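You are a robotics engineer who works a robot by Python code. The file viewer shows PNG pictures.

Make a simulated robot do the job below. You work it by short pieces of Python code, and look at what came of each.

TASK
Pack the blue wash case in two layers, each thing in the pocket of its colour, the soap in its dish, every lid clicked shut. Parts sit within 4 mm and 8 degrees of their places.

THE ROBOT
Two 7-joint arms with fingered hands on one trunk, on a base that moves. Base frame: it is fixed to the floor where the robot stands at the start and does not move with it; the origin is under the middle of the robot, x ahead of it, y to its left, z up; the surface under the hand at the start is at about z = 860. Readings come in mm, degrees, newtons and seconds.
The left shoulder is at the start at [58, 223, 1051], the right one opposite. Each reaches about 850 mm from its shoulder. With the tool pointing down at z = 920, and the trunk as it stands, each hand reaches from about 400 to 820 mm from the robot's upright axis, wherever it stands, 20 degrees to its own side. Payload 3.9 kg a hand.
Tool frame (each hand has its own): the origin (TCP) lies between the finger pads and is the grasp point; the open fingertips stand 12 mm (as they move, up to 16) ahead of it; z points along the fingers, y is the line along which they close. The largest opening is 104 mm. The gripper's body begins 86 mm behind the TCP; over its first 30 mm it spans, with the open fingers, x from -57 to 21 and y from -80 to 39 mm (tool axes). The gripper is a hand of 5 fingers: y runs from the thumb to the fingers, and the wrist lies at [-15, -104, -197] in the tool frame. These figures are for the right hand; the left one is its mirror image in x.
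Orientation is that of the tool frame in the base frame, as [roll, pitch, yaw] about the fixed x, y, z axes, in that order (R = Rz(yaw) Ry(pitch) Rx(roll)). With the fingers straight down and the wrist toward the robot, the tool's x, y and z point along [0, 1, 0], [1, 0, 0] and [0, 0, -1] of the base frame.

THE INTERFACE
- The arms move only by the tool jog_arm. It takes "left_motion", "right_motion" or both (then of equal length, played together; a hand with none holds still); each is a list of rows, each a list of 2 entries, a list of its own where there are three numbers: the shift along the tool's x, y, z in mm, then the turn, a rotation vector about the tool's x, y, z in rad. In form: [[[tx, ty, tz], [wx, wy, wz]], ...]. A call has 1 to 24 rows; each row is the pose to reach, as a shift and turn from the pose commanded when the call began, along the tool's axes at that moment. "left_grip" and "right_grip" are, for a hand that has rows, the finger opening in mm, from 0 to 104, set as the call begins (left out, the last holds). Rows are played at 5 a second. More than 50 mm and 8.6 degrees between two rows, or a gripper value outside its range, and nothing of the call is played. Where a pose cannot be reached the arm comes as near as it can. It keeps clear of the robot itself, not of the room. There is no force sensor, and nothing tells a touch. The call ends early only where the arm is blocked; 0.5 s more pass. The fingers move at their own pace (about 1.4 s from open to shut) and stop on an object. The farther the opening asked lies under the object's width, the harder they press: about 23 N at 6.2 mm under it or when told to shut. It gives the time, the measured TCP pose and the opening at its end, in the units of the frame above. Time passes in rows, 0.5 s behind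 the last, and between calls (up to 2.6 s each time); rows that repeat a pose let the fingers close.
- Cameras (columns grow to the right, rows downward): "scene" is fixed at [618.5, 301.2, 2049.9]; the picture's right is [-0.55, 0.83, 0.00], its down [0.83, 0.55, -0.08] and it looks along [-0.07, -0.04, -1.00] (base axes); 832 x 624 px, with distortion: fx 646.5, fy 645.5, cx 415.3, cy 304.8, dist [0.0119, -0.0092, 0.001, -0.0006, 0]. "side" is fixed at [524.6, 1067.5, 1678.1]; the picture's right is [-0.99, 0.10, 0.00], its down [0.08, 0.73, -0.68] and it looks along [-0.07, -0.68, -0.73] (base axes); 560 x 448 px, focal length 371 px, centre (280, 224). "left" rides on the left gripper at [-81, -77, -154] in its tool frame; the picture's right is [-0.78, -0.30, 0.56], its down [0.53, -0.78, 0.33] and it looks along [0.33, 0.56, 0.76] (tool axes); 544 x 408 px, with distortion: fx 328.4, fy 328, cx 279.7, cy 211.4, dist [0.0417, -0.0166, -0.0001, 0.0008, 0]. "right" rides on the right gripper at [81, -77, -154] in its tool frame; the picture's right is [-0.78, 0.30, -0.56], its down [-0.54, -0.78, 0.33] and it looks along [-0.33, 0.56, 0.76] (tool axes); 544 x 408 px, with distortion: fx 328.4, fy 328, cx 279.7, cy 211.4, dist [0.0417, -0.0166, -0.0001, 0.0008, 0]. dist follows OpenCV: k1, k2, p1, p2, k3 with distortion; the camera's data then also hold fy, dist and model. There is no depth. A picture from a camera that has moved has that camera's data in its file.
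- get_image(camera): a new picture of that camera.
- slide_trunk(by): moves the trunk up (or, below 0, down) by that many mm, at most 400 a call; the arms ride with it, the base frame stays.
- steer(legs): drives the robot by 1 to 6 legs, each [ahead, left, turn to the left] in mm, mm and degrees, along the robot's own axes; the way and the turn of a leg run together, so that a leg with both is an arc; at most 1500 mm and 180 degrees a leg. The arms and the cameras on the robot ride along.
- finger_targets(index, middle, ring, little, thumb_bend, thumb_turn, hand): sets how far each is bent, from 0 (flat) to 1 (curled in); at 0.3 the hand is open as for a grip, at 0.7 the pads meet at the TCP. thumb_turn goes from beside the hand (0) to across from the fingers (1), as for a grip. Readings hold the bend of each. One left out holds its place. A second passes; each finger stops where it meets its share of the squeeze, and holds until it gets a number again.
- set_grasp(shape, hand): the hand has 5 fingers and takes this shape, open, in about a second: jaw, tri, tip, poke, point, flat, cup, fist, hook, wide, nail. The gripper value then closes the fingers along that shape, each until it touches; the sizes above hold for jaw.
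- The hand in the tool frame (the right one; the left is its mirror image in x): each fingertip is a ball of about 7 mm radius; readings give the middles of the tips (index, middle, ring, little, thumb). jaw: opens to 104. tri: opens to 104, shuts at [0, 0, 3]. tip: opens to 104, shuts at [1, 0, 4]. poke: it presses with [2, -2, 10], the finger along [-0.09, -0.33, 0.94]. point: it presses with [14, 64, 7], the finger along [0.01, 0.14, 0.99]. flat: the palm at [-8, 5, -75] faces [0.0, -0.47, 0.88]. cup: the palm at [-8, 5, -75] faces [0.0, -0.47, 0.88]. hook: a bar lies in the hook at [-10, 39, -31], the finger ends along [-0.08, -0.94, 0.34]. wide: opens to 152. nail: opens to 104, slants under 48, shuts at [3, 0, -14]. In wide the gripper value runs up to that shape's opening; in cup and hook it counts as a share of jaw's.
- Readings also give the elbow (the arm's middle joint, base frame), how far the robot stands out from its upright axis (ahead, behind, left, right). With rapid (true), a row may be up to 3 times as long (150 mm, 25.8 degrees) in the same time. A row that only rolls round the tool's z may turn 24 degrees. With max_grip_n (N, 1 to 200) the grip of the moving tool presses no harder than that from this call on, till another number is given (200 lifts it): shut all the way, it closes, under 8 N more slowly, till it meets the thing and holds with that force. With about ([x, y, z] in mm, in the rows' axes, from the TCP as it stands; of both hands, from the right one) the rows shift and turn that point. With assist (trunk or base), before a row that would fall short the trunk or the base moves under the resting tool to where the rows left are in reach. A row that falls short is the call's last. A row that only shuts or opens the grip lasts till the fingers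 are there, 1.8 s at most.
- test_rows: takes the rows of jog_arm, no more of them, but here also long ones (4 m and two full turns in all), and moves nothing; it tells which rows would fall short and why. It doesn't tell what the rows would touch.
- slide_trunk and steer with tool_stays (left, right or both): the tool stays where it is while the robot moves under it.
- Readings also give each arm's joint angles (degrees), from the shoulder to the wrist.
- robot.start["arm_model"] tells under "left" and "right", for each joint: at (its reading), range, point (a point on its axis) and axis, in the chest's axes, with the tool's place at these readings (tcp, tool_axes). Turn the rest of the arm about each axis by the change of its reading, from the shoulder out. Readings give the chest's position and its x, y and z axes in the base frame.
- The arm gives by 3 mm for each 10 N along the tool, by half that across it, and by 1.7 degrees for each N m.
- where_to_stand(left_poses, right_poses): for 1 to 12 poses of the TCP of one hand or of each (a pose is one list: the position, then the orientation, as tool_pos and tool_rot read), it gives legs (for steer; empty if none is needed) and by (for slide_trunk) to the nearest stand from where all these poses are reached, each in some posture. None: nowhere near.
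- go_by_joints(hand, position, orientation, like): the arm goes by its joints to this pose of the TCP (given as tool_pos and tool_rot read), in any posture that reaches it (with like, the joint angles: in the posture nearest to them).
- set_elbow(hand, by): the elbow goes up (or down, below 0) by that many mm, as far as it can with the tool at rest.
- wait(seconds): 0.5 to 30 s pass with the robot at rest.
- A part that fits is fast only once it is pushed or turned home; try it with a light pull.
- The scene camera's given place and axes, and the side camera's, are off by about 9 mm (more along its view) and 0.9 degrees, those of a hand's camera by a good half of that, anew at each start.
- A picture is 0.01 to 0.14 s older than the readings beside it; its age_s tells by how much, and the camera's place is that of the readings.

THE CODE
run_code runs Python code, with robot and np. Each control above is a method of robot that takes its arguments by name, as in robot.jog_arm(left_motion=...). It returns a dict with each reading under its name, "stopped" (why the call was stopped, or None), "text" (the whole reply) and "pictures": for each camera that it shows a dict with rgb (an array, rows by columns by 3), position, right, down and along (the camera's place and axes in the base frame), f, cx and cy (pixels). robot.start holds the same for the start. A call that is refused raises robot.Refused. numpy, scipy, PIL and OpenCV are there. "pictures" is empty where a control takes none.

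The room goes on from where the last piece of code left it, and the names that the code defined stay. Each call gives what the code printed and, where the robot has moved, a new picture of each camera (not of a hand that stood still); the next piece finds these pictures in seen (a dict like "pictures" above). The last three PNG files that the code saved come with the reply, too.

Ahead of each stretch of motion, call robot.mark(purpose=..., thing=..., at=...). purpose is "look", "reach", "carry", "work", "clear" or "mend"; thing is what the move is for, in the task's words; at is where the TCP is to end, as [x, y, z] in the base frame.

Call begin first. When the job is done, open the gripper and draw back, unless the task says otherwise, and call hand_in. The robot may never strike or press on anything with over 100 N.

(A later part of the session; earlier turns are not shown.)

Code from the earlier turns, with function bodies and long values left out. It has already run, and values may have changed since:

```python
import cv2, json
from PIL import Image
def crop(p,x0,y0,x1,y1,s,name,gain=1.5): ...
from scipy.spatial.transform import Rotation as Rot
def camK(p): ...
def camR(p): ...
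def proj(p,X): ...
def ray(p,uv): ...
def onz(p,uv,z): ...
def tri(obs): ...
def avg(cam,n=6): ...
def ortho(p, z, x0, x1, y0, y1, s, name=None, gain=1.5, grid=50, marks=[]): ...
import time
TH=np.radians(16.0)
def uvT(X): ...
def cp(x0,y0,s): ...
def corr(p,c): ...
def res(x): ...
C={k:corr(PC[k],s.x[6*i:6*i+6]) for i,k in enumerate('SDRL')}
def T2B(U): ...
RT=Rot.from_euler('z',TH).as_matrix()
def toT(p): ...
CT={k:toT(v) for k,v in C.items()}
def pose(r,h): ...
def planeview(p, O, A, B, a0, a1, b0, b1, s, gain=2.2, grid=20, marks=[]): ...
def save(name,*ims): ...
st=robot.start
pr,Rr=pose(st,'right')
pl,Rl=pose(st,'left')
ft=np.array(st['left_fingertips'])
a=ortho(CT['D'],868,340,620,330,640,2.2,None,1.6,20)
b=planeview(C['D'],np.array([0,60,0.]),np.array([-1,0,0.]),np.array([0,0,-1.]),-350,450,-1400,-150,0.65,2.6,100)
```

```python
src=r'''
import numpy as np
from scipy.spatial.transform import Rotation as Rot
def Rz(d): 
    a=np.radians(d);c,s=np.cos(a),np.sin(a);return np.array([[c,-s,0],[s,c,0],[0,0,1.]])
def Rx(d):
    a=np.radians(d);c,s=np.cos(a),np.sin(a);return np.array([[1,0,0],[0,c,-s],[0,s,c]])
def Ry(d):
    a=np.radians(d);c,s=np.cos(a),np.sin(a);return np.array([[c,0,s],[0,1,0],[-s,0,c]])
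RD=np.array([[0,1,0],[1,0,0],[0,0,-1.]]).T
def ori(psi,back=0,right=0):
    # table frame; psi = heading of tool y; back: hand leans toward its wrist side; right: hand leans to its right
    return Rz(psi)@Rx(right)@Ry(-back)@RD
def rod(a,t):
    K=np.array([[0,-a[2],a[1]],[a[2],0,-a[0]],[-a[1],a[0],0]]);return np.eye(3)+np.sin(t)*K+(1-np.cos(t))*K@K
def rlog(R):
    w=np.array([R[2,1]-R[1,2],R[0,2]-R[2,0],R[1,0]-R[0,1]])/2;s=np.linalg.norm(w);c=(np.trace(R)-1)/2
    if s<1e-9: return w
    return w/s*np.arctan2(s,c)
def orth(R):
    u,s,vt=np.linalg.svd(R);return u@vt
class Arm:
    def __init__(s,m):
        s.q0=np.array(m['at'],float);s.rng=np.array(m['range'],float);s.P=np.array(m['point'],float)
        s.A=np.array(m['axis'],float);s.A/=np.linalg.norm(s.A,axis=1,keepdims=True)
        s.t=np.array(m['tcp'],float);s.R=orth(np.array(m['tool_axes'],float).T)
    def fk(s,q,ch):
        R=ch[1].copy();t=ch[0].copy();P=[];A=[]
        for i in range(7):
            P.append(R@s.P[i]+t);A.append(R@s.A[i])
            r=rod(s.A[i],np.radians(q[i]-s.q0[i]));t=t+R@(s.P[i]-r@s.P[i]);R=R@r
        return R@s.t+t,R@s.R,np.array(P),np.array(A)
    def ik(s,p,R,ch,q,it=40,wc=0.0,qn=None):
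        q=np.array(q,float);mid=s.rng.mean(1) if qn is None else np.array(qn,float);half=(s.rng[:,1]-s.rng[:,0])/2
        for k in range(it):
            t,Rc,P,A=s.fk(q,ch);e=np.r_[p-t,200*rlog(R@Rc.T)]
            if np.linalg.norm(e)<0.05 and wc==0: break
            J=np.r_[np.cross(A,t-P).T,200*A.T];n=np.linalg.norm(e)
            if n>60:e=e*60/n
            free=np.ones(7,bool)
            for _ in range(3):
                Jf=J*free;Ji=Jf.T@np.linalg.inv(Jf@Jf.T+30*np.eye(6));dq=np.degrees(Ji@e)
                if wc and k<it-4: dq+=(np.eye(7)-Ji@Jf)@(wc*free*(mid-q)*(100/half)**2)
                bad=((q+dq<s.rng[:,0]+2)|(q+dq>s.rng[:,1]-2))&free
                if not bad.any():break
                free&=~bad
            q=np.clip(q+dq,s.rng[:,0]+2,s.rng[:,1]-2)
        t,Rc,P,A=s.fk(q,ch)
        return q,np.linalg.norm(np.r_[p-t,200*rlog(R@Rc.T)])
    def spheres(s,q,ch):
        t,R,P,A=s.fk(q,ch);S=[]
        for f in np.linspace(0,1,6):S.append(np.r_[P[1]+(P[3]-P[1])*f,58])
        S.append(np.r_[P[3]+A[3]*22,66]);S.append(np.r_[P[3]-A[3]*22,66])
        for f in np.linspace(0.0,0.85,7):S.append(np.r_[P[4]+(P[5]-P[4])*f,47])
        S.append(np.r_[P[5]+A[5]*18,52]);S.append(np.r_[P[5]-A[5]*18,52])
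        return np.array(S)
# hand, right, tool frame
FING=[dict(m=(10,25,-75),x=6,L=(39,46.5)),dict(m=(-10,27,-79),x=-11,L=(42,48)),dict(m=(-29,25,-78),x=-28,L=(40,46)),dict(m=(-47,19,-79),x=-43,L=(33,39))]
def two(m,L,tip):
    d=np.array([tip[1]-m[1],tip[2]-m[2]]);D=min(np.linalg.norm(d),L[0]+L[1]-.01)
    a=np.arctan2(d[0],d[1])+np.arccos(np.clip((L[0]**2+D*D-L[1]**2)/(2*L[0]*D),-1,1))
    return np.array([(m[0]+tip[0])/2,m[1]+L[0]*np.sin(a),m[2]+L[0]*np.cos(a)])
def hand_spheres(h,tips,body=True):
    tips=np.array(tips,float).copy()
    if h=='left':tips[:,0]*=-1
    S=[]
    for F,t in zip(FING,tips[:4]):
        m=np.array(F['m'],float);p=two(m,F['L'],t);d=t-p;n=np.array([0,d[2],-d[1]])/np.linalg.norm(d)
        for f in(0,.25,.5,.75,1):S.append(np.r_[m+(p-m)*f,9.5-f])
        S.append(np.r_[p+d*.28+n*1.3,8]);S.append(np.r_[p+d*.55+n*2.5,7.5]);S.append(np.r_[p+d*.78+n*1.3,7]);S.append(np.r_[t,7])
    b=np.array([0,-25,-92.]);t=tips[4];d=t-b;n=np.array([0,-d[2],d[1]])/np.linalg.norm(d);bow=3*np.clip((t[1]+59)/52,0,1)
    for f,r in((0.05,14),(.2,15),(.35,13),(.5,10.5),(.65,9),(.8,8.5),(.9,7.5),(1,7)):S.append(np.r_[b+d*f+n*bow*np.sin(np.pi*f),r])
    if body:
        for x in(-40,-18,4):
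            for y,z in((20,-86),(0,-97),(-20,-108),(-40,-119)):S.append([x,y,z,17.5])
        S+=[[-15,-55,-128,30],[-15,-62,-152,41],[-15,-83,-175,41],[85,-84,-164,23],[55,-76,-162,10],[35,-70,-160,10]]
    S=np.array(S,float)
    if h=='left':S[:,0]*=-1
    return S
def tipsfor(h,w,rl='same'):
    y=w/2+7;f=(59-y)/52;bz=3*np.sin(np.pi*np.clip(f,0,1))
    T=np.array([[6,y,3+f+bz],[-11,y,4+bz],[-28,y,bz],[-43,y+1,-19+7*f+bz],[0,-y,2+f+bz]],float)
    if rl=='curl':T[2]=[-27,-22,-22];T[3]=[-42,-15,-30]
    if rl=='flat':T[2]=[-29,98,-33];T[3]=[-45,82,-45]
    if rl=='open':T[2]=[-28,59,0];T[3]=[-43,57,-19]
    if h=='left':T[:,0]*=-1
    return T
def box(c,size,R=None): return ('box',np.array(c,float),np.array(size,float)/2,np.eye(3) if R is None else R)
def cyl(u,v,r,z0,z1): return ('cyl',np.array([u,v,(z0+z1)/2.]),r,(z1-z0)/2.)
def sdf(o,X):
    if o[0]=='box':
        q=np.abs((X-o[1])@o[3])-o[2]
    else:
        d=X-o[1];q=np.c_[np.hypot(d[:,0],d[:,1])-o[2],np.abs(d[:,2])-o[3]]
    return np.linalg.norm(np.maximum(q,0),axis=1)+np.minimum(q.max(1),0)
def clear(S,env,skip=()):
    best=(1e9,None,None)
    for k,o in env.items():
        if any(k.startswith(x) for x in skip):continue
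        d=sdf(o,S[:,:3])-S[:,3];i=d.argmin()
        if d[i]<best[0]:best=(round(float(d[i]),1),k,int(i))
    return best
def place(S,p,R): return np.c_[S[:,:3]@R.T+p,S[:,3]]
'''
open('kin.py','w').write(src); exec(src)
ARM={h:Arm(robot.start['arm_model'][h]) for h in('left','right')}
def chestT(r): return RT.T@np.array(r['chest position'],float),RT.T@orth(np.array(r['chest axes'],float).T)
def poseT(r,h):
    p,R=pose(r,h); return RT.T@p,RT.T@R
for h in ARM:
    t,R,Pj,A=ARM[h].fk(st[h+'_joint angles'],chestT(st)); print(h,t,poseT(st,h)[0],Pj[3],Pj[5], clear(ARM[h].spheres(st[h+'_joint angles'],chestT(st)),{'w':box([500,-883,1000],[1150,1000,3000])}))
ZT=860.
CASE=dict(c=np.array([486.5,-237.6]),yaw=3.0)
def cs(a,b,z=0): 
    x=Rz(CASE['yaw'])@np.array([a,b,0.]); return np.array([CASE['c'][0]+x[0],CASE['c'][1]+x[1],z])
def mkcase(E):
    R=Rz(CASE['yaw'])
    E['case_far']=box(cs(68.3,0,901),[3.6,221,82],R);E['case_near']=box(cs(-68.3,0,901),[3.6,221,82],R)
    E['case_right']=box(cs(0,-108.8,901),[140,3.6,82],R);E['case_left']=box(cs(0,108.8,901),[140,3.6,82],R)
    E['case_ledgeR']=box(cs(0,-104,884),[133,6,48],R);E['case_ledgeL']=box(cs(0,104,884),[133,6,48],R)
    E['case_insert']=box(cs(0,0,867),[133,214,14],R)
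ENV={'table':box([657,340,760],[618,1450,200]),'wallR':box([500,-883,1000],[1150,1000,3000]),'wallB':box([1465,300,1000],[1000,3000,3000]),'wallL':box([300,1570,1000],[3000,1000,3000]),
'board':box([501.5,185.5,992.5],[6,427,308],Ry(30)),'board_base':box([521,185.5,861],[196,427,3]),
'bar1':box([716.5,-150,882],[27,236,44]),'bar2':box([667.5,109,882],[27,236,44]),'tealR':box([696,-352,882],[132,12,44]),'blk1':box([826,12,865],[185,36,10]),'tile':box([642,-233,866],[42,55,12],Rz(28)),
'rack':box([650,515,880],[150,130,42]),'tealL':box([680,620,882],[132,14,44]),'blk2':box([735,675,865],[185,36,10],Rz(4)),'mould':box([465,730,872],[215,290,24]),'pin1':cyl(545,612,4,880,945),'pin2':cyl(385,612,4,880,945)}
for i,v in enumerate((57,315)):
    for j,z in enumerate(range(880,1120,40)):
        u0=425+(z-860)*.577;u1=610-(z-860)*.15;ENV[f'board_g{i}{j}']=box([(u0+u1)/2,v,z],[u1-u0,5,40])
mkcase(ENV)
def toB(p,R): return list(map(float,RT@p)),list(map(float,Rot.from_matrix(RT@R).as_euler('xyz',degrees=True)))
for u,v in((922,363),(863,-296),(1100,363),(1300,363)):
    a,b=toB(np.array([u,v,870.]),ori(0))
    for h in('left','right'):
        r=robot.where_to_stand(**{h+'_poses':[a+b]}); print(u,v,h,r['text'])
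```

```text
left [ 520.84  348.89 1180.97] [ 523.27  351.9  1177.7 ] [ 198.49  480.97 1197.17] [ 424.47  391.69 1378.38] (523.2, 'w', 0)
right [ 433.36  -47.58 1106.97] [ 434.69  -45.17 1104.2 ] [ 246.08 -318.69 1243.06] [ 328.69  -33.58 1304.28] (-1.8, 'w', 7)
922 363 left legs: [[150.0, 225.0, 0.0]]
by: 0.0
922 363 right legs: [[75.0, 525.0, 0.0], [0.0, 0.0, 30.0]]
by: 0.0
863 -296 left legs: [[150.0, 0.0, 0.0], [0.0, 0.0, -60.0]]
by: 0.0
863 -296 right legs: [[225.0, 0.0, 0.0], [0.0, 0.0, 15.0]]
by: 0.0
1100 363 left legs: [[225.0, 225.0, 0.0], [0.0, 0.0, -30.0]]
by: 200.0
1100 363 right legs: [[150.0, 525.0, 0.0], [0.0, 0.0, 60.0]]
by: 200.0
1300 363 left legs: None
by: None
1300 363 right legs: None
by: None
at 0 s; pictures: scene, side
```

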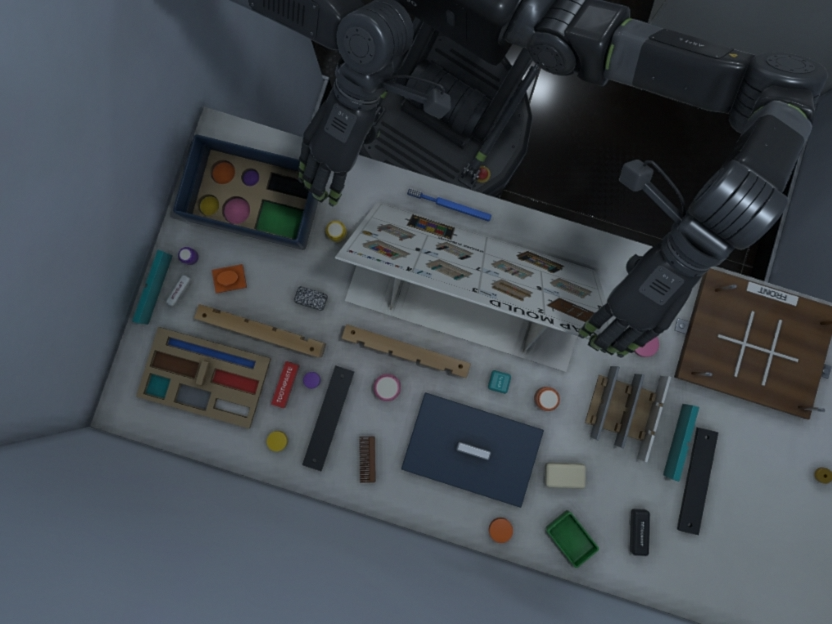

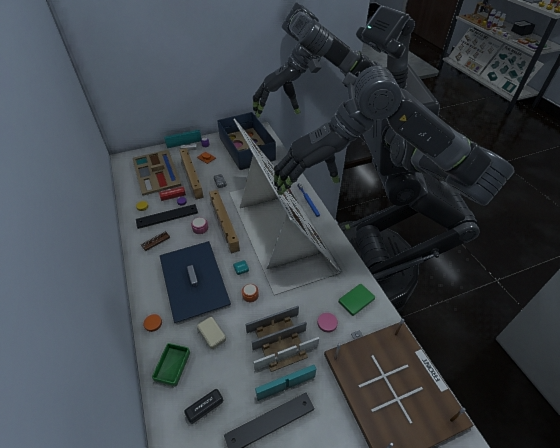

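```python
def stand_of(r):
    if r['legs'] is None: return None
    x=np.zeros(2);hd=0
    for l in r['legs']:
        x=x+Rz(hd+l[2]/2)[:2,:2]@np.array(l[:2]);hd+=l[2]
    return (RT.T[:2,:2]@x).round(),hd-16,r['by']
for u,v,z,ps in((-1300,0,870,180),(-1500,-300,870,180),(1150,363,870,0),(1200,363,870,0),(1150,0,870,0),(1100,-250,870,0),(1100,600,870,0),(1050,800,870,0),(1050,100,870,0)):
    a,b=toB(np.array([u,v,z]),ori(ps))
    for h in('left','right'):
        r=robot.where_to_stand(**{h+'_poses':[a+b]}); print(u,v,h,r['legs'],stand_of(r))
```

```text
-1300 0 left [[-750.0, -375.0, 0.0]] (array([-824., -154.]), -16.0, 0.0)
-1300 0 right [[-750.0, 0.0, 0.0]] (array([-721.,  207.]), -16.0, 0.0)
-1500 -300 left [[-900.0, -675.0, 0.0]] (array([-1051.,  -401.]), -16.0, 0.0)
-1500 -300 right [[-825.0, -375.0, 0.0]] (array([-896., -133.]), -16.0, 0.0)
1150 363 left None None
1150 363 right None None
1200 363 left None None
1200 363 right None None
1150 0 left None None
1150 0 right None None
1100 -250 left None None
1100 -250 right None None
1100 600 left [[150.0, 450.0, 0.0], [0.0, 0.0, -30.0]] (array([268., 391.]), -46.0, 200.0)
1100 600 right [[75.0, 600.0, 0.0], [0.0, 0.0, 90.0]] (array([237., 556.]), 74.0, 200.0)
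1050 800 left [[75.0, 750.0, 0.0], [0.0, 0.0, -30.0]] (array([279., 700.]), -46.0, 200.0)
1050 800 right [[0.0, 750.0, 0.0], [0.0, 0.0, 90.0]] (array([207., 721.]), 74.0, 100.0)
1050 100 left [[300.0, 75.0, 0.0], [0.0, 0.0, -15.0]] (array([309., -11.]), -31.0, 200.0)
1050 100 right [[150.0, 225.0, 0.0], [0.0, 0.0, 90.0]] (array([206., 175.]), 74.0, 100.0)
at 0 s; pictures: scene, side
```

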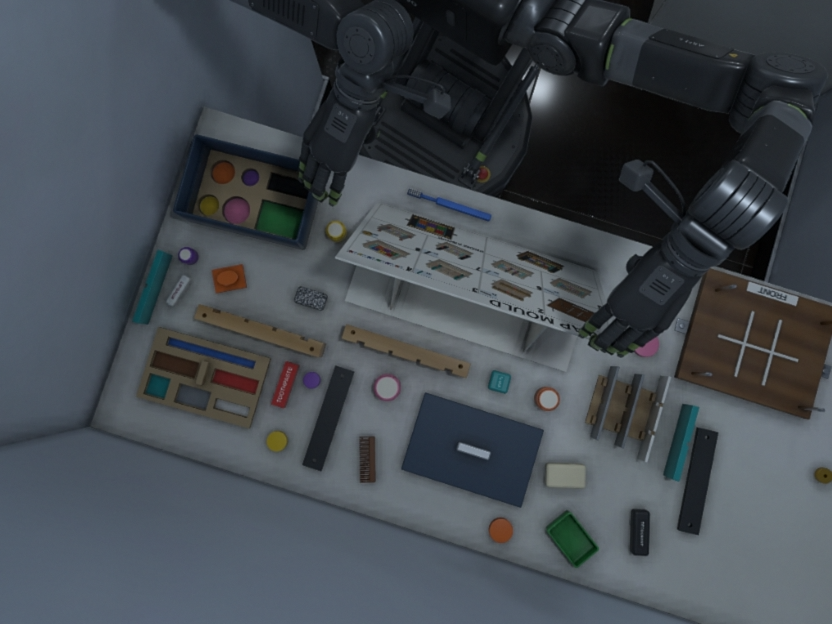

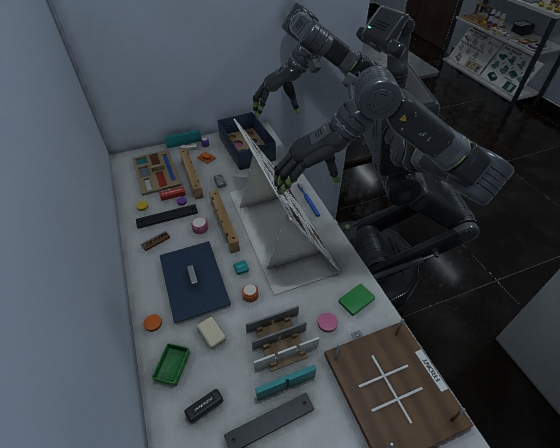

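```python
JAR={'y':dict(r=18,h=30,ab=(33.5,-77.3),p=(501,-78),lid=(892,-63)),'pi':dict(r=24,h=25,ab=(31.1,-27.1),p=(742,95),lid=(528,520)),'pu':dict(r=15.5,h=28,ab=(-33.5,-18.7),p=(624,-320),lid=(771,-38)),'o':dict(r=21,h=25,ab=(-30.1,-68.9),p=(677,374.5),lid=(923,363))}
def env_in(done):
    E={k:v for k,v in ENV.items() if k.startswith(('case','wallR','board'))and not k.startswith('board_g')}
    for k in done:
        c=cs(*JAR[k]['ab']);E['j'+k]=cyl(c[0],c[1],JAR[k]['r'],864,864+JAR[k]['h']+3)
    return E
for k,J in JAR.items():
  E=env_in([x for x in JAR if x!=k])
  for h in('left','right'):
    for rl in('curl','flat'):
        S=hand_spheres(h,tipsfor(h,2*J['r']+2,rl)); out=[]
        for tilt in(0,6,12):
            best=None
            for ps in range(-100,61,10):
                for az in (range(0,360,30) if tilt else [0]):
                    b,rt=tilt*np.cos(np.radians(az)),tilt*np.sin(np.radians(az))
                    R=ori(ps,b,rt); piv=cs(*J['ab'],864+J['r']*np.sin(np.radians(tilt))+4)
                    p=piv-R[:,2]*(J['h']+7.5-4)
                    c=clear(place(S,p,R),E)
                    if best is None or c[0]>best[0][0]:best=(c,ps,round(b),round(rt))
            out.append(best)
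        print(k,h,rl,out)
```

```text
y left curl [((-7.9, 'case_far', 15), -20, 0, 0), ((-5.4, 'case_far', 32), -40, 6, 0), ((-1.2, 'case_ledgeR', 8), -40, 12, 0)]
y left flat [((-7.9, 'case_far', 15), -20, 0, 0), ((-5.1, 'case_ledgeR', 7), -40, 6, 0), ((-1.2, 'case_ledgeR', 8), -40, 12, 0)]
y right curl [((-8.5, 'case_far', 6), -20, 0, 0), ((-6.2, 'case_ledgeR', 17), -40, 5, -3), ((-3.1, 'case_ledgeR', 17), -40, 10, -6)]
y right flat [((-8.5, 'case_far', 6), -20, 0, 0), ((-5.4, 'case_far', 5), -20, 6, 0), ((1.3, 'case_far', 14), 0, 12, 0)]
pi left curl [((-6.0, 'jy', 17), -90, 0, 0), ((-0.4, 'wallR', 59), 60, -3, -5), ((4.1, 'case_far', 4), 60, -6, -10)]
pi left flat [((-4.9, 'jy', 8), -60, 0, 0), ((-0.4, 'wallR', 59), 60, -3, -5), ((3.4, 'case_far', 26), 60, -6, -10)]
pi right curl [((-5.3, 'jy', 17), -50, 0, 0), ((-1.4, 'jy', 17), -40, 5, 3), ((2.7, 'case_far', 15), 50, 6, -10)]
pi right flat [((-4.9, 'case_far', 13), 60, 0, 0), ((1.1, 'case_far', 13), 60, 0, -6), ((5.1, 'case_far', 15), 60, 0, -12)]
pu left curl [((3.3, 'case_near', 39), -40, 0, 0), ((6.2, 'jo', 8), -40, 0, -6), ((8.1, 'jo', 8), -50, 6, -10)]
pu left flat [((1.5, 'case_far', 26), -40, 0, 0), ((7.7, 'wallR', 59), 60, -5, -3), ((9.8, 'case_insert', 17), 40, -12, 0)]
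pu right curl [((4.6, 'case_near', 39), 50, 0, 0), ((10.7, 'jo', 43), 50, -5, 3), ((10.1, 'case_insert', 8), 60, -10, -6)]
pu right flat [((4.6, 'wallR', 58), 60, 0, 0), ((9.1, 'case_near', 39), 60, -5, -3), ((9.3, 'case_far', 35), 60, -10, -6)]
o left curl [((-0.5, 'case_near', 39), -20, 0, 0), ((3.8, 'case_ledgeR', 6), -30, 0, -6), ((5.2, 'case_ledgeR', 7), -40, 6, -10)]
o left flat [((-5.7, 'case_far', 26), -20, 0, 0), ((-1.3, 'case_ledgeR', 7), -50, 5, -3), ((0.4, 'case_near', 39), -40, 10, -6)]
o right curl [((-6.9, 'case_right', 32), -30, 0, 0), ((-4.2, 'case_right', 35), 0, -5, 3), ((3.8, 'case_right', 35), 50, -10, -6)]
o right flat [((-2.1, 'case_right', 24), -10, 0, 0), ((2.5, 'wallR', 35), -20, -3, -5), ((2.4, 'case_near', 39), -30, 6, -10)]
at 0 s; pictures: none, as the robot has not moved
```

```python
OBJ={'yjar':cyl(501,-78,18,860,890),'pujar':cyl(624,-320,15.5,860,888),'pijar':cyl(742,95,24,860,885),'ojar':cyl(677,374.5,21,860,885),
'ylid':cyl(892,-63,18,860,870),'pulid':cyl(771,-38,15.5,860,872),'pilid':cyl(528,520,24,860,870),'olid':cyl(923,363,21,860,870),
'paste':box([793,-80,871],[81,25,22]),'tray':box([824,-223,864],[128,210,8],Rz(2)),'trayh':box([817,-225,878],[45,12,24],Rz(2)),'balm':box([690,-314,867],[59,16,15],Rz(-15)),'pumice':box([632,-83,868],[32,56,16]),
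'comb':box([876,100,863],[80,26,6],Rz(20)),'floss':box([674,284,868],[35,35,15]),'clid':box([802.5,275,864],[140.5,222,8]),'clidh':box([803,275,878],[15,58,22]),'soap':box([796,443,870],[40,68,20],Rz(16)),
'dish':box([897,483,872],[53,82,25],Rz(-34)),'glid':box([432,490,865],[82,53,10],Rz(15)),'trim':box([851,593,872],[77,28,25],Rz(14)),'brush':box([389,104,866],[14,161,12])}
def scan(name,p,w,hs=('left','right'),rls=('curl',),rng=range(-120,121,15),skip=(),**kw):
    E={**ENV,**OBJ}
    for h in hs:
      for rl in rls:
        S=hand_spheres(h,tipsfor(h,w,rl))
        print(name,h,rl,' '.join('%d:%d'%(ps,clear(place(S,np.array(p,float),ori(ps,**kw)),E,skip=('table',name)+tuple(skip))[0]) for ps in rng))
for k,J in JAR.items():
    scan(k+'lid',[*J['lid'],874],2*J['r']+14)
    scan(k+'jar',[*J['p'],860+J['h']+7.5],2*J['r']+4,rls=('curl','flat'))
k='y';J=JAR[k];E=env_in([])
for h in('left','right'):
  for rl in('curl','flat'):
    S=hand_spheres(h,tipsfor(h,2*J['r']+2,rl))
    for ps in range(-100,21,20):
        out=[]
        for tilt in(12,16,20):
            best=None
            for az in range(0,360,15):
                b,rt=tilt*np.cos(np.radians(az)),tilt*np.sin(np.radians(az))
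                R=ori(ps,b,rt); piv=cs(*J['ab'],864+J['r']*np.sin(np.radians(tilt))+4)
                c=clear(place(S,piv-R[:,2]*(J['h']+7.5-4),R),E)
                if best is None or c[0]>best[0][0]:best=(c,round(b),round(rt))
            out.append(best)
        print(h,rl,ps,out)
```

```text
ylid left curl -120:-22 -105:-4 -90:13 -75:11 -60:10 -45:13 -30:18 -15:20 0:19 15:20 30:23 45:18 60:14 75:-10 90:-35 105:-53 120:-65
ylid right curl -120:-65 -105:-53 -90:-35 -75:-10 -60:17 -45:20 -30:22 -15:22 0:19 15:20 30:18 45:13 60:10 75:11 90:15 105:-4 120:-22
yjar left curl -120:-37 -105:-41 -90:-29 -75:-16 -60:-20 -45:-9 -30:-11 -15:-5 0:-7 15:-6 30:-12 45:-8 60:1 75:8 90:7 105:6 120:8
yjar left flat -120:-37 -105:-41 -90:-29 -75:-16 -60:-20 -45:-9 -30:-11 -15:-5 0:-7 15:-6 30:-12 45:-9 60:-10 75:-9 90:-8 105:5 120:10
yjar right curl -120:-30 -105:-16 -90:-10 -75:-8 -60:-18 -45:-5 -30:-7 -15:-7 0:-5 15:-3 30:-3 45:0 60:5 75:11 90:9 105:8 120:6
yjar right flat -120:-30 -105:-16 -90:-10 -75:-8 -60:-18 -45:-7 -30:-6 -15:5 0:11 15:19 30:21 45:17 60:13 75:11 90:9 105:8 120:-1
pilid left curl -120:-2 -105:-3 -90:-1 -75:1 -60:4 -45:0 -30:-4 -15:-6 0:-4 15:-3 30:-1 45:-21 60:2 75:13 90:0 105:-4 120:3
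pilid right curl -120:17 -105:21 -90:20 -75:20 -60:11 -45:3 -30:-1 -15:-3 0:-4 15:-6 30:-4 45:0 60:4 75:-3 90:-2 105:-3 120:-2
pijar left curl -120:27 -105:27 -90:28 -75:28 -60:30 -45:29 -30:20 -15:21 0:20 15:21 30:23 45:20 60:18 75:17 90:19 105:22 120:24
pijar left flat -120:27 -105:27 -90:28 -75:28 -60:30 -45:29 -30:20 -15:21 0:20 15:21 30:24 45:29 60:32 75:30 90:29 105:15 120:14
pijar right curl -120:24 -105:22 -90:19 -75:17 -60:18 -45:20 -30:23 -15:21 0:20 15:21 30:24 45:29 60:20 75:30 90:29 105:30 120:28
pijar right flat -120:14 -105:15 -90:28 -75:27 -60:27 -45:29 -30:24 -15:21 0:20 15:21 30:24 45:29 60:20 75:30 90:29 105:30 120:28
pulid left curl -120:-11 -105:-12 -90:-10 -75:-11 -60:-9 -45:-5 -30:0 -15:3 0:2 15:3 30:0 45:-3 60:-6 75:-7 90:-7 105:-6 120:-3
pulid right curl -120:-9 -105:-11 -90:-10 -75:-12 -60:-11 -45:-8 -30:-3 -15:3 0:2 15:3 30:5 45:0 60:-3 75:-6 90:-7 105:-6 120:-6
pujar left curl -120:1 -105:-5 -90:-10 -75:-6 -60:-9 -45:-5 -30:-1 -15:-20 0:-45 15:-63 30:-75 45:-79 60:-75 75:-63 90:-61 105:-62 120:-57
pujar left flat -120:-43 -105:-46 -90:-42 -75:-31 -60:-14 -45:-5 -30:-1 -15:-20 0:-45 15:-63 30:-75 45:-79 60:-75 75:-63 90:-61 105:-62 120:-57
pujar right curl -120:5 -105:0 -90:-7 -75:-7 -60:-6 -45:-9 -30:-5 -15:0 0:5 15:-14 30:-32 45:-47 60:-57 75:-62 90:-61 105:-63 120:-75
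pujar right flat -120:-14 -105:-31 -90:-42 -75:-46 -60:-43 -45:-33 -30:-24 -15:-8 0:5 15:-14 30:-32 45:-47 60:-57 75:-62 90:-61 105:-63 120:-75
olid left curl -120:-53 -105:-35 -90:-15 -75:-19 -60:-20 -45:-17 -30:-12 -15:-11 0:-9 15:-8 30:-6 45:-1 60:-12 75:-41 90:-66 105:-84 120:-96
olid right curl -120:-96 -105:-84 -90:-66 -75:-41 -60:-12 -45:-1 -30:-6 -15:-8 0:-9 15:-11 30:-12 45:-17 60:-20 75:-19 90:-15 105:-35 120:-53
ojar left curl -120:35 -105:35 -90:37 -75:21 -60:-5 -45:-9 -30:-5 -15:-24 0:-1 15:-2 30:-8 45:-13 60:0 75:19 90:30 105:30 120:32
ojar left flat -120:35 -105:35 -90:37 -75:21 -60:-5 -45:-9 -30:-5 -15:-24 0:-1 15:-2 30:-8 45:-13 60:0 75:17 90:17 105:17 120:18
ojar right curl -120:33 -105:36 -90:37 -75:35 -60:32 -45:15 -30:1 -15:-2 0:-1 15:-12 30:-10 45:-9 60:-6 75:-25 90:0 105:29 120:30
ojar right flat -120:-1 -105:5 -90:25 -75:35 -60:32 -45:15 -30:1 -15:-2 0:-1 15:-12 30:-10 45:-9 60:-6 75:-25 90:0 105:17 120:17
left curl -100 [((-5.0, 'case_far', 26), 12, 3), ((-5.0, 'case_far', 26), 15, 4), ((-4.0, 'case_ledgeR', 17), 10, 17)]
left curl -80 [((-5.3, 'case_far', 35), 12, 0), ((-4.5, 'case_far', 34), 14, 8), ((-1.9, 'case_far', 34), 17, 10)]
left curl -60 [((-4.6, 'case_ledgeR', 8), 12, 3), ((-3.0, 'case_ledgeR', 8), 15, 4), ((-1.3, 'case_ledgeR', 8), 19, 5)]
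left curl -40 [((-1.2, 'case_ledgeR', 8), 12, 0), ((0.4, 'case_ledgeR', 8), 16, 0), ((2.0, 'case_ledgeR', 8), 20, 0)]
left curl -20 [((-0.5, 'case_far', 14), 12, 3), ((2.4, 'case_far', 15), 16, 0), ((5.3, 'case_ledgeR', 8), 20, 0)]
left curl 0 [((-7.1, 'case_far', 14), 6, -10), ((-1.6, 'wallR', 59), 11, -11), ((1.8, 'case_far', 14), 14, -14)]
left curl 20 [((-18.2, 'wallR', 59), -3, -12), ((-7.4, 'wallR', 59), 0, -16), ((-4.3, 'wallR', 59), 5, -19)]
left flat -100 [((-22.7, 'wallR', 26), 12, 3), ((-16.5, 'wallR', 26), 15, 4), ((-10.0, 'wallR', 26), 19, 5)]
left flat -80 [((-12.6, 'wallR', 26), 12, -3), ((-6.5, 'wallR', 26), 15, -4), ((0.1, 'wallR', 26), 19, -5)]
left flat -60 [((-2.9, 'case_ledgeR', 8), 10, -6), ((-0.8, 'case_ledgeR', 8), 15, -4), ((1.6, 'case_ledgeR', 8), 19, -5)]
left flat -40 [((-1.2, 'case_ledgeR', 8), 12, 0), ((0.4, 'case_ledgeR', 8), 16, 0), ((2.1, 'case_far', 15), 19, -5)]
left flat -20 [((-0.5, 'case_far', 14), 12, 3), ((2.4, 'case_far', 15), 16, 0), ((5.3, 'case_ledgeR', 8), 20, 0)]
left flat 0 [((-7.1, 'case_far', 14), 6, -10), ((-1.6, 'wallR', 59), 11, -11), ((1.8, 'case_far', 14), 14, -14)]
left flat 20 [((-18.2, 'wallR', 59), -3, -12), ((-7.4, 'wallR', 59), 0, -16), ((-4.3, 'wallR', 59), 5, -19)]
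right curl -100 [((-3.8, 'case_ledgeR', 8), 12, 3), ((-1.5, 'case_ledgeR', 8), 15, 4), ((0.9, 'case_ledgeR', 8), 19, 5)]
right curl -80 [((-4.4, 'case_ledgeR', 17), 12, 0), ((-2.1, 'case_ledgeR', 17), 16, 0), ((0.2, 'case_ledgeR', 17), 20, 0)]
right curl -60 [((-5.3, 'case_ledgeR', 17), 10, -6), ((-3.0, 'case_ledgeR', 17), 14, -8), ((-0.6, 'case_ledgeR', 17), 17, -10)]
right curl -40 [((-3.1, 'case_ledgeR', 17), 10, -6), ((-1.7, 'case_far', 5), 14, -8), ((0.3, 'case_ledgeR', 17), 19, -5)]
right curl -20 [((-5.8, 'case_right', 33), 10, -6), ((-1.9, 'case_right', 33), 14, -8), ((1.9, 'case_far', 5), 17, -10)]
right curl 0 [((-3.1, 'case_right', 35), 12, -3), ((-4.0, 'case_far', 14), 8, -14), ((-2.0, 'case_far', 14), 10, -17)]
right curl 20 [((-4.3, 'case_right', 34), 8, -8), ((-4.8, 'case_far', 14), 4, -15), ((-2.4, 'case_far', 14), 5, -19)]
right flat -100 [((-12.6, 'wallR', 26), 12, 3), ((-6.5, 'wallR', 26), 15, 4), ((0.1, 'wallR', 26), 19, 5)]
right flat -80 [((-22.7, 'wallR', 26), 12, -3), ((-16.5, 'wallR', 26), 15, -4), ((-10.0, 'wallR', 26), 19, -5)]
right flat -60 [((-20.2, 'wallR', 26), 10, -6), ((-13.9, 'wallR', 26), 14, -8), ((-7.2, 'wallR', 26), 17, -10)]
right flat -40 [((-6.3, 'case_far', 5), 8, -8), ((-1.7, 'case_far', 5), 14, -8), ((0.3, 'case_ledgeR', 17), 19, -5)]
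right flat -20 [((-1.1, 'case_far', 5), 12, -3), ((1.8, 'case_ledgeR', 17), 15, -4), ((3.3, 'case_ledgeR', 17), 19, -5)]
right flat 0 [((1.3, 'case_far', 14), 12, 0), ((4.8, 'case_ledgeR', 17), 16, 0), ((8.0, 'case_ledgeR', 17), 19, -5)]
right flat 20 [((-2.3, 'case_far', 14), 8, -8), ((1.6, 'case_far', 15), 11, -11), ((4.9, 'case_far', 15), 14, -14)]
at 0 s; pictures: none, as the robot has not moved
```

```python
def chest_at(u,v,hd,cz=1258.,cx=20.,pitch=5.):
    R=Rz(hd); return np.array([u,v,0])+R@np.array([cx,0,cz]),R@Ry(pitch)
BIG={k:v for k,v in ENV.items() if k.startswith(('table','wall','board','case_f','case_n','case_r','case_left')) and not k.startswith('board_g')}
def selfenv(ch):
    return {'chest':box(ch[0]+ch[1]@np.array([-20,0,-60]),[230,290,330],ch[1]),'head':box(ch[0]+ch[1]@np.array([40,0,290]),[230,200,220],ch[1])}
def armclear(h,q,ch,env=None):
    S=ARM[h].spheres(q,ch); return min(clear(S,env or BIG),clear(S[3:],selfenv(ch)))
def family(h,p,R,ch,n=14,seed=0):
    rg=np.random.default_rng(seed);A=ARM[h];out=[]
    for i in range(n):
        q0=rg.uniform([-40,0,-100,30,-100,-80,-100],[130,100,100,130,100,80,100])
        q,e=A.ik(p,R,ch,q0,it=45)
        if e<1:
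            m=np.minimum(q-A.rng[:,0],A.rng[:,1]-q).min()
            out.append((q,m,armclear(h,q,ch),A.fk(q,ch)[2][3]))
    return out
PH1={'pulid':([771,-38,874],ori(15)),'pujar':([624,-320,896],ori(0,0,-4)),'pupock':(cs(-33.5,-18.7,900),ori(20,-5,0)),'ylid':([892,-63,874],ori(0)),'yjar':([501,-78,898],ori(20)),'ypock':(cs(24,-75,905),ori(0,16,-4)),'tbrush':([778,-225,874],ori(2)),'tcomb':([818,-280,874],ori(2))}
t0=time.time()
for stand in((180,60,0),(200,150,-10),(150,30,15),(220,200,0)):
    ch=chest_at(*stand);print(stand)
    for k,(p,R) in PH1.items():
        F=family('right',np.array(p,float),R,ch)
        F.sort(key=lambda f:-min(f[1]*2,f[2][0]))
        print(' ',k,len(F),[(f[0].round().astype(int).tolist(),round(f[1]),f[2][:2],f[3].round().astype(int).tolist()) for f in F[:2]])
print(time.time()-t0)
```

```text
(180, 60, 0)
  pulid 10 [([94, 26, -124, 88, 45, -39, 80], 23, (12.7, 'wallR'), [541, -293, 1240]), ([51, 27, -59, 88, -150, 65, -142], 14, (9.4, 'wallR'), [464, -297, 1055])]
  pujar 13 [([103, -16, 132, 118, 145, 65, 52], 7, (-0.6, 'wallR'), [557, -89, 1286]), ([33, -20, 55, 118, -6, -94, -60], 3, (-1.2, 'chest'), [397, -66, 985])]
  pupock 13 [([92, -16, 129, 142, -41, -98, -155], 2, (16.1, 'wallR'), [556, -88, 1224]), ([-23, 17, 30, 142, -136, 90, 159], 2, (11.5, 'wallR'), [107, -269, 972])]
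  ylid 10 [([69, 15, -72, 51, 39, -53, 44], 38, (78.9, 'wallR'), [531, -232, 1120]), ([86, 14, -113, 51, 64, -39, 59], 34, (80.8, 'wallR'), [556, -228, 1197])]
  yjar 0 []
  ypock 12 [([-13, -8, 44, 137, -142, 74, 141], 7, (1.4, 'wallR'), [152, -134, 940]), ([-14, -7, 43, 137, -142, 73, 143], 7, (1.2, 'wallR'), [146, -140, 941])]
  tbrush 8 [([41, -20, 41, 89, -14, -76, -41], 3, (0.3, 'board'), [436, -65, 1012]), ([37, -14, 32, 89, -9, -77, -34], 9, (-21.5, 'case_left'), [423, -94, 992])]
  tcomb 9 [([47, -8, 40, 74, -9, -73, -39], 15, (3.6, 'case_left'), [467, -131, 1021]), ([57, -17, 62, 74, -22, -70, -54], 6, (-3.3, 'board'), [497, -87, 1067])]
(200, 150, -10)
  pulid 11 [([84, 30, -107, 85, 50, -40, 54], 40, (37.3, 'wallR'), [477, -276, 1191]), ([70, 31, -86, 85, 45, -49, 41], 54, (36.7, 'wallR'), [453, -277, 1132])]
  pujar 13 [([23, 4, 31, 105, 15, -92, -39], 23, (-4.6, 'wallR'), [329, -135, 950]), ([16, 19, 19, 105, -153, 85, 157], 11, (-7.0, 'wallR'), [277, -204, 955])]
  pupock 11 [([-6, 14, 35, 129, -133, 103, 140], 12, (12.9, 'wallR'), [162, -165, 942]), ([-16, 30, 29, 129, -124, 88, 152], 15, (11.8, 'wallR'), [107, -236, 987])]
  ylid 11 [([71, 11, -75, 45, 48, -47, 32], 34, (81.9, 'board'), [507, -177, 1129]), ([85, 10, -114, 45, 75, -34, 43], 33, (85.9, 'board'), [527, -175, 1193])]
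  yjar 11 [([-9, 8, -1, 141, 22, -91, -17], 3, (50.4, 'chest'), [151, -117, 935]), ([-9, 18, -6, 141, 25, -86, -8], 3, (82.8, 'chest'), [147, -172, 947])]
  ypock 12 [([-3, 4, 44, 124, -135, 80, 136], 20, (2.4, 'wallR'), [183, -110, 929]), ([-10, 12, 38, 124, -132, 72, 144], 20, (0.9, 'wallR'), [140, -146, 942])]
  tbrush 11 [([39, 26, -21, 77, 33, -66, 1], 49, (9.8, 'case_near'), [376, -249, 1019]), ([51, 40, -51, 78, -133, 54, -163], 9, (-5.9, 'wallR'), [379, -311, 1082])]
  tcomb 12 [([54, -5, 40, 58, -7, -70, -45], 18, (16.7, 'board'), [476, -112, 1053]), ([47, 15, -1, 58, 24, -66, -21], 38, (15.4, 'wallR'), [429, -204, 1034])]
(150, 30, 15)
  pulid 8 [([97, 40, -128, 94, 40, -40, 88], 19, (6.2, 'wallR'), [568, -299, 1252]), ([45, 40, -50, 94, -151, 66, -136], 13, (-9.3, 'wallR'), [487, -318, 1061])]
  pujar 13 [([107, 3, 135, 123, -34, -65, -138], 12, (-3.0, 'wallR'), [584, -120, 1311]), ([9, 1, 46, 123, 14, -93, -28], 21, (-6.4, 'wallR'), [305, -184, 929])]
  pupock 0 []
  ylid 7 [([60, 30, -56, 62, 31, -60, 46], 53, (55.5, 'wallR'), [541, -253, 1096]), ([61, 30, -58, 62, -148, 59, -133], 16, (54.4, 'wallR'), [543, -254, 1099])]
  yjar 0 []
  ypock 9 [([-29, -5, 49, 140, 41, -60, -25], 4, (-0.7, 'wallR'), [94, -201, 976]), ([-36, 1, 45, 140, -142, 54, 164], 4, (-1.4, 'wallR'), [74, -241, 997])]
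  tbrush 10 [([99, -12, 131, 95, -41, -47, -103], 11, (57.3, 'board'), [565, -39, 1266]), ([108, -2, 144, 95, -41, -38, -118], 3, (79.2, 'wallR'), [577, -87, 1312])]
  tcomb 10 [([104, 6, 141, 82, -54, -37, -108], 6, (27.2, 'wallR'), [589, -134, 1293]), ([46, -3, 55, 82, -11, -76, -43], 20, (-4.8, 'case_left'), [482, -112, 1016])]
(220, 200, 0)
  pulid 10 [([45, 49, -56, 99, 41, -56, 32], 45, (45.5, 'wallR'), [434, -263, 1090]), ([74, 54, -95, 99, 44, -42, 51], 45, (36.6, 'wallR'), [472, -279, 1178])]
  pujar 14 [([3, 26, 39, 105, 39, -84, -27], 31, (-6.5, 'wallR'), [284, -181, 965]), ([1, 29, 37, 106, -139, 82, 155], 17, (-6.8, 'wallR'), [274, -192, 972])]
  pupock 12 [([-15, 15, 59, 125, -122, 104, 131], 11, (14.1, 'wallR'), [181, -125, 957]), ([-37, 29, 52, 125, 70, -80, -37], 19, (12.5, 'wallR'), [102, -196, 1037])]
  ylid 11 [([78, 38, -95, 69, 54, -42, 49], 52, (102.8, 'wallR'), [536, -213, 1174]), ([59, 35, -59, 69, 41, -54, 34], 58, (79.1, 'case_far'), [511, -198, 1099])]
  yjar 0 []
  ypock 12 [([19, -1, 84, 119, -140, 106, 109], 9, (5.3, 'case_near'), [362, -41, 937]), ([-9, 7, 65, 119, -122, 82, 130], 25, (3.7, 'wallR'), [209, -85, 939])]
  tbrush 12 [([33, 59, -35, 86, -127, 50, -164], 8, (8.2, 'wallR'), [378, -299, 1103]), ([102, 62, -135, 86, 61, -19, 49], 12, (1.3, 'wallR'), [445, -308, 1259])]
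  tcomb 10 [([71, 62, -87, 68, 82, -31, 7], 60, (9.9, 'wallR'), [433, -307, 1185]), ([87, 61, -114, 68, 93, -23, 7], 33, (9.5, 'wallR'), [450, -303, 1221])]
2.434453010559082
at 0 s; pictures: none, as the robot has not moved
```

```python
a=ortho(CT['S'],860,330,1000,-430,-330,1.6,None,1.6,20); b=ortho(CT['R'],860,330,1000,-430,-330,1.6,None,1.8,20); c=ortho(CT['D'],860,330,1000,-430,-330,1.6,None,1.8,20)
d=np.rot90(ortho(CT['S'],860,920,1020,-100,570,1.6,None,1.6,20)); e=np.rot90(ortho(CT['L'],860,920,1020,-100,570,1.6,None,1.6,20))
save('a.png',a,b,c,d,e)
ENV['wallR']=box([500,-890,1000],[1150,1000,3000]);ENV['wallB']=box([1469,300,1000],[1000,3000,3000])
BIG={k:v for k,v in ENV.items() if k.startswith(('table','wall','board','case_f','case_n','case_r','case_left')) and not k.startswith('board_g')}
PH1={'pulid':([771,-38,874],ori(-15)),'pujar':([624,-320,896],ori(-30,0,-4)),'pupock':(cs(-33.5,-18.7,900),ori(-40,0,0)),'ylid':([892,-63,874],ori(-60)),'yjar':([501,-78,898],ori(15,0,10)),'ypock':(cs(24,-73,905),ori(-20,16,0)),'opock':(cs(-30,-69,898),ori(-30,0,-5)),'gpock':(cs(28,57,900),ori(3,12,0)),'tbrush':([778,-225,874],ori(2)),'tcomb':([818,-280,874],ori(2)),'tfloss':([863,-296,876],ori(-88))}
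for stand in((150,-50,0),(220,-30,-20),(240,50,-40),(100,50,-30)):
    ch=chest_at(*stand);print(stand)
    for k,(p,R) in PH1.items():
        F=family('left',np.array(p,float),R,ch)
        F.sort(key=lambda f:-min(f[1]*2,f[2][0]))
        print(' ',k,len(F),[(f[0].round().astype(int).tolist(),round(f[1]),f[2][:2],f[3].round().astype(int).tolist()) for f in F[:1]])
```

```text
(150, -50, 0)
  pulid 9 [([103, 1, -144, 74, -120, 26, -87], 3, (9.9, 'board'), [535, 167, 1286])]
  pujar 9 [([82, -20, -107, 63, 49, -53, 73], 3, (7.6, 'board'), [502, 43, 1180])]
  pupock 7 [([81, -12, -110, 103, -146, 74, -90], 11, (2.6, 'board'), [514, 84, 1172])]
  ylid 0 []
  yjar 7 [([78, 0, -108, 111, -135, 111, -54], 4, (-9.0, 'board'), [520, 150, 1155])]
  ypock 6 [([40, -17, -85, 87, -16, -87, 69], 6, (4.1, 'chest'), [384, 54, 1004])]
  opock 7 [([76, -19, -107, 92, -146, 75, -85], 4, (10.0, 'board'), [495, 49, 1152])]
  gpock 7 [([32, -7, -79, 104, 156, 107, -106], 8, (5.7, 'chest'), [359, 114, 969])]
  tbrush 0 []
  tcomb 0 []
  tfloss 0 []
(220, -30, -20)
  pulid 8 [([53, 44, -71, 108, 24, -73, 70], 36, (-36.2, 'board'), [600, 297, 1095])]
  pujar 8 [([96, -6, -122, 90, -132, 59, -70], 17, (55.7, 'board'), [638, -1, 1251])]
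  pupock 7 [([13, -8, -66, 115, 158, 98, -142], 6, (-23.6, 'chest'), [378, 79, 938])]
  ylid 10 [([97, 30, -135, 67, -40, 17, 144], 12, (55.9, 'wallB'), [676, 201, 1254])]
  yjar 8 [([86, 0, -119, 125, -116, 111, -17], 4, (-17.6, 'board'), [647, 30, 1194])]
  ypock 8 [([82, -19, -118, 98, -150, 101, -53], 4, (-26.5, 'board'), [586, -58, 1179])]
  opock 7 [([19, -13, -68, 104, 159, 98, -126], 5, (-35.7, 'chest'), [399, 40, 953])]
  gpock 7 [([87, -15, -123, 114, -128, 111, -21], 4, (1.9, 'board'), [607, -41, 1204])]
  tbrush 6 [([91, 4, -120, 75, 54, -68, 112], 27, (46.3, 'board'), [659, 48, 1223])]
  tcomb 10 [([92, -11, -132, 50, -107, 56, -79], 12, (32.0, 'board'), [623, -24, 1226])]
  tfloss 0 []
(240, 50, -40)
  pulid 5 [([54, 59, -78, 119, 23, -79, 93], 25, (2.4, 'board'), [710, 297, 1137])]
  pujar 9 [([88, 9, -111, 91, 43, -73, 110], 32, (41.5, 'board'), [694, -3, 1207])]
  pupock 7 [([72, 0, -103, 110, -150, 101, -69], 14, (-24.8, 'board'), [644, -27, 1125])]
  ylid 11 [([82, 60, -105, 87, 73, -27, 17], 42, (47.2, 'wallB'), [737, 279, 1209])]
  yjar 1 [([84, 4, -115, 121, -107, 112, -5], 3, (-1.2, 'board'), [676, -19, 1182])]
  ypock 7 [([70, -8, -103, 92, -160, 112, -61], 3, (-41.4, 'board'), [607, -54, 1115])]
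  opock 8 [([21, -16, -56, 98, -28, -100, 60], 7, (-44.7, 'board'), [434, 40, 960])]
  gpock 9 [([90, -11, -122, 108, -116, 110, -12], 5, (32.4, 'board'), [618, -83, 1217])]
  tbrush 7 [([67, 22, -82, 82, -151, 92, -77], 13, (-11.4, 'board'), [706, 85, 1113])]
  tcomb 8 [([78, 12, -95, 61, -139, 79, -78], 25, (12.2, 'board'), [696, 22, 1157])]
  tfloss 10 [([85, 16, -117, 37, -41, 36, 131], 30, (31.2, 'wallB'), [715, 37, 1194])]
(100, 50, -30)
  pulid 7 [([39, -17, 27, 83, -23, -70, -10], 6, (-41.1, 'board'), [381, 41, 1002])]
  pujar 10 [([94, -3, -125, 62, 64, -45, 89], 20, (36.5, 'board'), [528, 21, 1240])]
  pupock 8 [([97, -1, -121, 99, -135, 65, -70], 22, (50.1, 'board'), [534, 30, 1257])]
  ylid 0 []
  yjar 9 [([91, 12, -117, 109, 63, -101, 144], 14, (12.6, 'board'), [567, 97, 1225])]
  ypock 9 [([86, -8, -115, 81, -148, 84, -63], 15, (18.2, 'board'), [504, -1, 1195])]
  opock 9 [([95, -7, -121, 87, -130, 64, -64], 16, (50.6, 'board'), [512, 0, 1248])]
  gpock 8 [([32, -1, -58, 99, 151, 111, -103], 4, (6.0, 'board'), [385, 113, 968])]
  tbrush 7 [([89, -7, -143, 29, -87, 49, -96], 4, (7.7, 'board'), [512, 7, 1203])]
  tcomb 0 []
  tfloss 0 []
at 0 s; pictures: a.png
```

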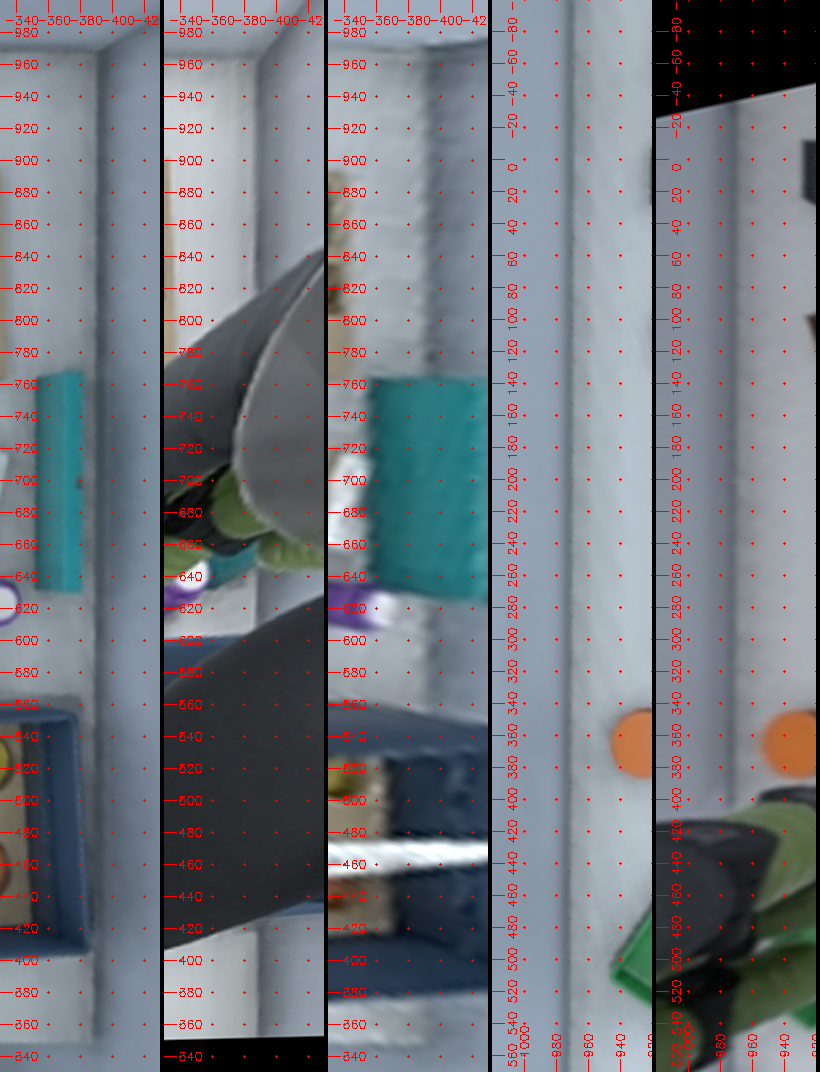

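```python
def _ring(c,a,half,rad,r):
    b=np.cross(a,[0.3,0.5,0.8]);b/=np.linalg.norm(b);d=np.cross(a,b)
    return [np.r_[c+s*(half-r)*a+(rad-r)*(np.cos(t)*b+np.sin(t)*d),r] for s in(-1,1) for t in np.arange(6)*np.pi/3]
def spheres(s,q,ch):
    t,R,P,A=s.fk(q,ch);S=[]
    for f in np.linspace(0,.9,6):S.append(np.r_[P[1]+(P[3]-P[1])*f,55])
    S+=_ring(P[3],A[3],56,56,28)
    for f in np.linspace(0.0,0.85,7):S.append(np.r_[P[4]+(P[5]-P[4])*f,46])
    S+=_ring(P[5],A[5],47,47,24)
    return np.array(S)
Arm.spheres=spheres
ENV['wallR']=box([500,-889,1000],[1150,1000,3000]);ENV['wallB']=box([1470,300,1000],[1000,3000,3000]);ENV['tealR']=box([699,-358,882],[134,12,44])
BIG={k:v for k,v in ENV.items() if k.startswith(('table','wall','board','case_f','case_n','case_r','case_left')) and not k.startswith('board_g')}
print(armclear('right',st['right_joint angles'],chestT(st)))
def sweep(h,p,R,ch,q,step=8):
    A=ARM[h];q,e=A.ik(p,R,ch,q,it=60)
    if e>1:return []
    out=[q]
    for sg in(1,-1):
        qq=q.copy();prev=None
        for i in range(30):
            t,Rc,P,Ax=A.fk(qq,ch);J=np.r_[np.cross(Ax,t-P).T,200*Ax.T];n=np.linalg.svd(J)[2][-1]
            n=n*(sg*np.sign(n[2]) if prev is None else np.sign(n@prev));prev=n
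            q2=qq+n*step*1.5
            if (q2<A.rng[:,0]+2).any() or (q2>A.rng[:,1]-2).any():break
            q2,e=A.ik(p,R,ch,q2,it=10)
            if e>1:break
            qq=q2
            out.append(qq) if sg>0 else out.insert(0,qq)
    return [(q,np.minimum(q-A.rng[:,0],A.rng[:,1]-q).min(),armclear(h,q,ch),A.fk(q,ch)[2][3]) for q in out]
def score(f): return min(f[1]*2.5,f[2][0],60)
PH1={'pulid':([771,-38,874],ori(15)),'pujar':([624,-320,896],ori(0,0,-4)),'pupock':(cs(-33.5,-18.7,900),ori(20,-5,0)),'ylid':([892,-63,874],ori(0)),'yjar':([501,-78,898],ori(20)),'ypock':(cs(24,-75,905),ori(0,16,-4))}
out=[]
for u in(50,100,150,200):
  for v in(-50,25,100,175):
    for hd in(-30,-15,0,15):
        ch=chest_at(u,v,hd);sc_=[]
        for k,(p,R) in PH1.items():
            F=sweep('right',np.array(p,float),R,ch,[30,20,0,90,10,-70,-10],12)
            sc_.append(round(max([score(f) for f in F]+[-99])))
        out.append((sorted(sc_)[:2],(u,v,hd),sc_))
out.sort(key=lambda o:-o[0][0]);print(*out[:8],sep='\n')
out.sort(key=lambda o:-min(o[2][1],o[2][2],o[2][4],o[2][5]));print(*out[:8],sep='\n')
```

```text
(16.9, 'wallR', 8)
([19, 20], (200, 175, -15), [60, 20, 36, 58, 19, 25])
([18, 20], (100, 175, 15), [60, 20, 36, 60, 18, 25])
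([16, 18], (150, 175, 0), [60, 18, 36, 60, 16, 26])
([15, 18], (200, 100, -15), [56, 18, 27, 45, 15, 26])
([10, 18], (150, 100, 0), [55, 18, 26, 60, 10, 26])
([9, 10], (100, 25, 15), [46, 17, 9, 60, 10, 20])
([9, 18], (100, 100, 15), [60, 18, 32, 60, 9, 26])
([8, 8], (200, 25, -15), [47, 19, 8, 8, 20, 18])
([-99, 21], (50, 25, 15), [60, 21, 27, -99, 30, 23])
([-99, -99], (50, 175, -15), [-99, 21, 36, -99, 60, 26])
([-99, 21], (50, 175, 0), [42, 21, 36, -99, 59, 26])
([-99, 21], (50, 175, 15), [53, 21, 36, -99, 37, 26])
([-99, 20], (50, 100, 15), [60, 20, 36, -99, 29, 26])
([-99, 20], (100, 25, 0), [60, 20, 25, -99, 36, 26])
([-99, -99], (100, 175, -30), [-99, 20, 36, -99, 60, 25])
([-99, 20], (100, 175, 0), [55, 20, 36, -99, 36, 26])
at 0 s; pictures: none, as the robot has not moved
```

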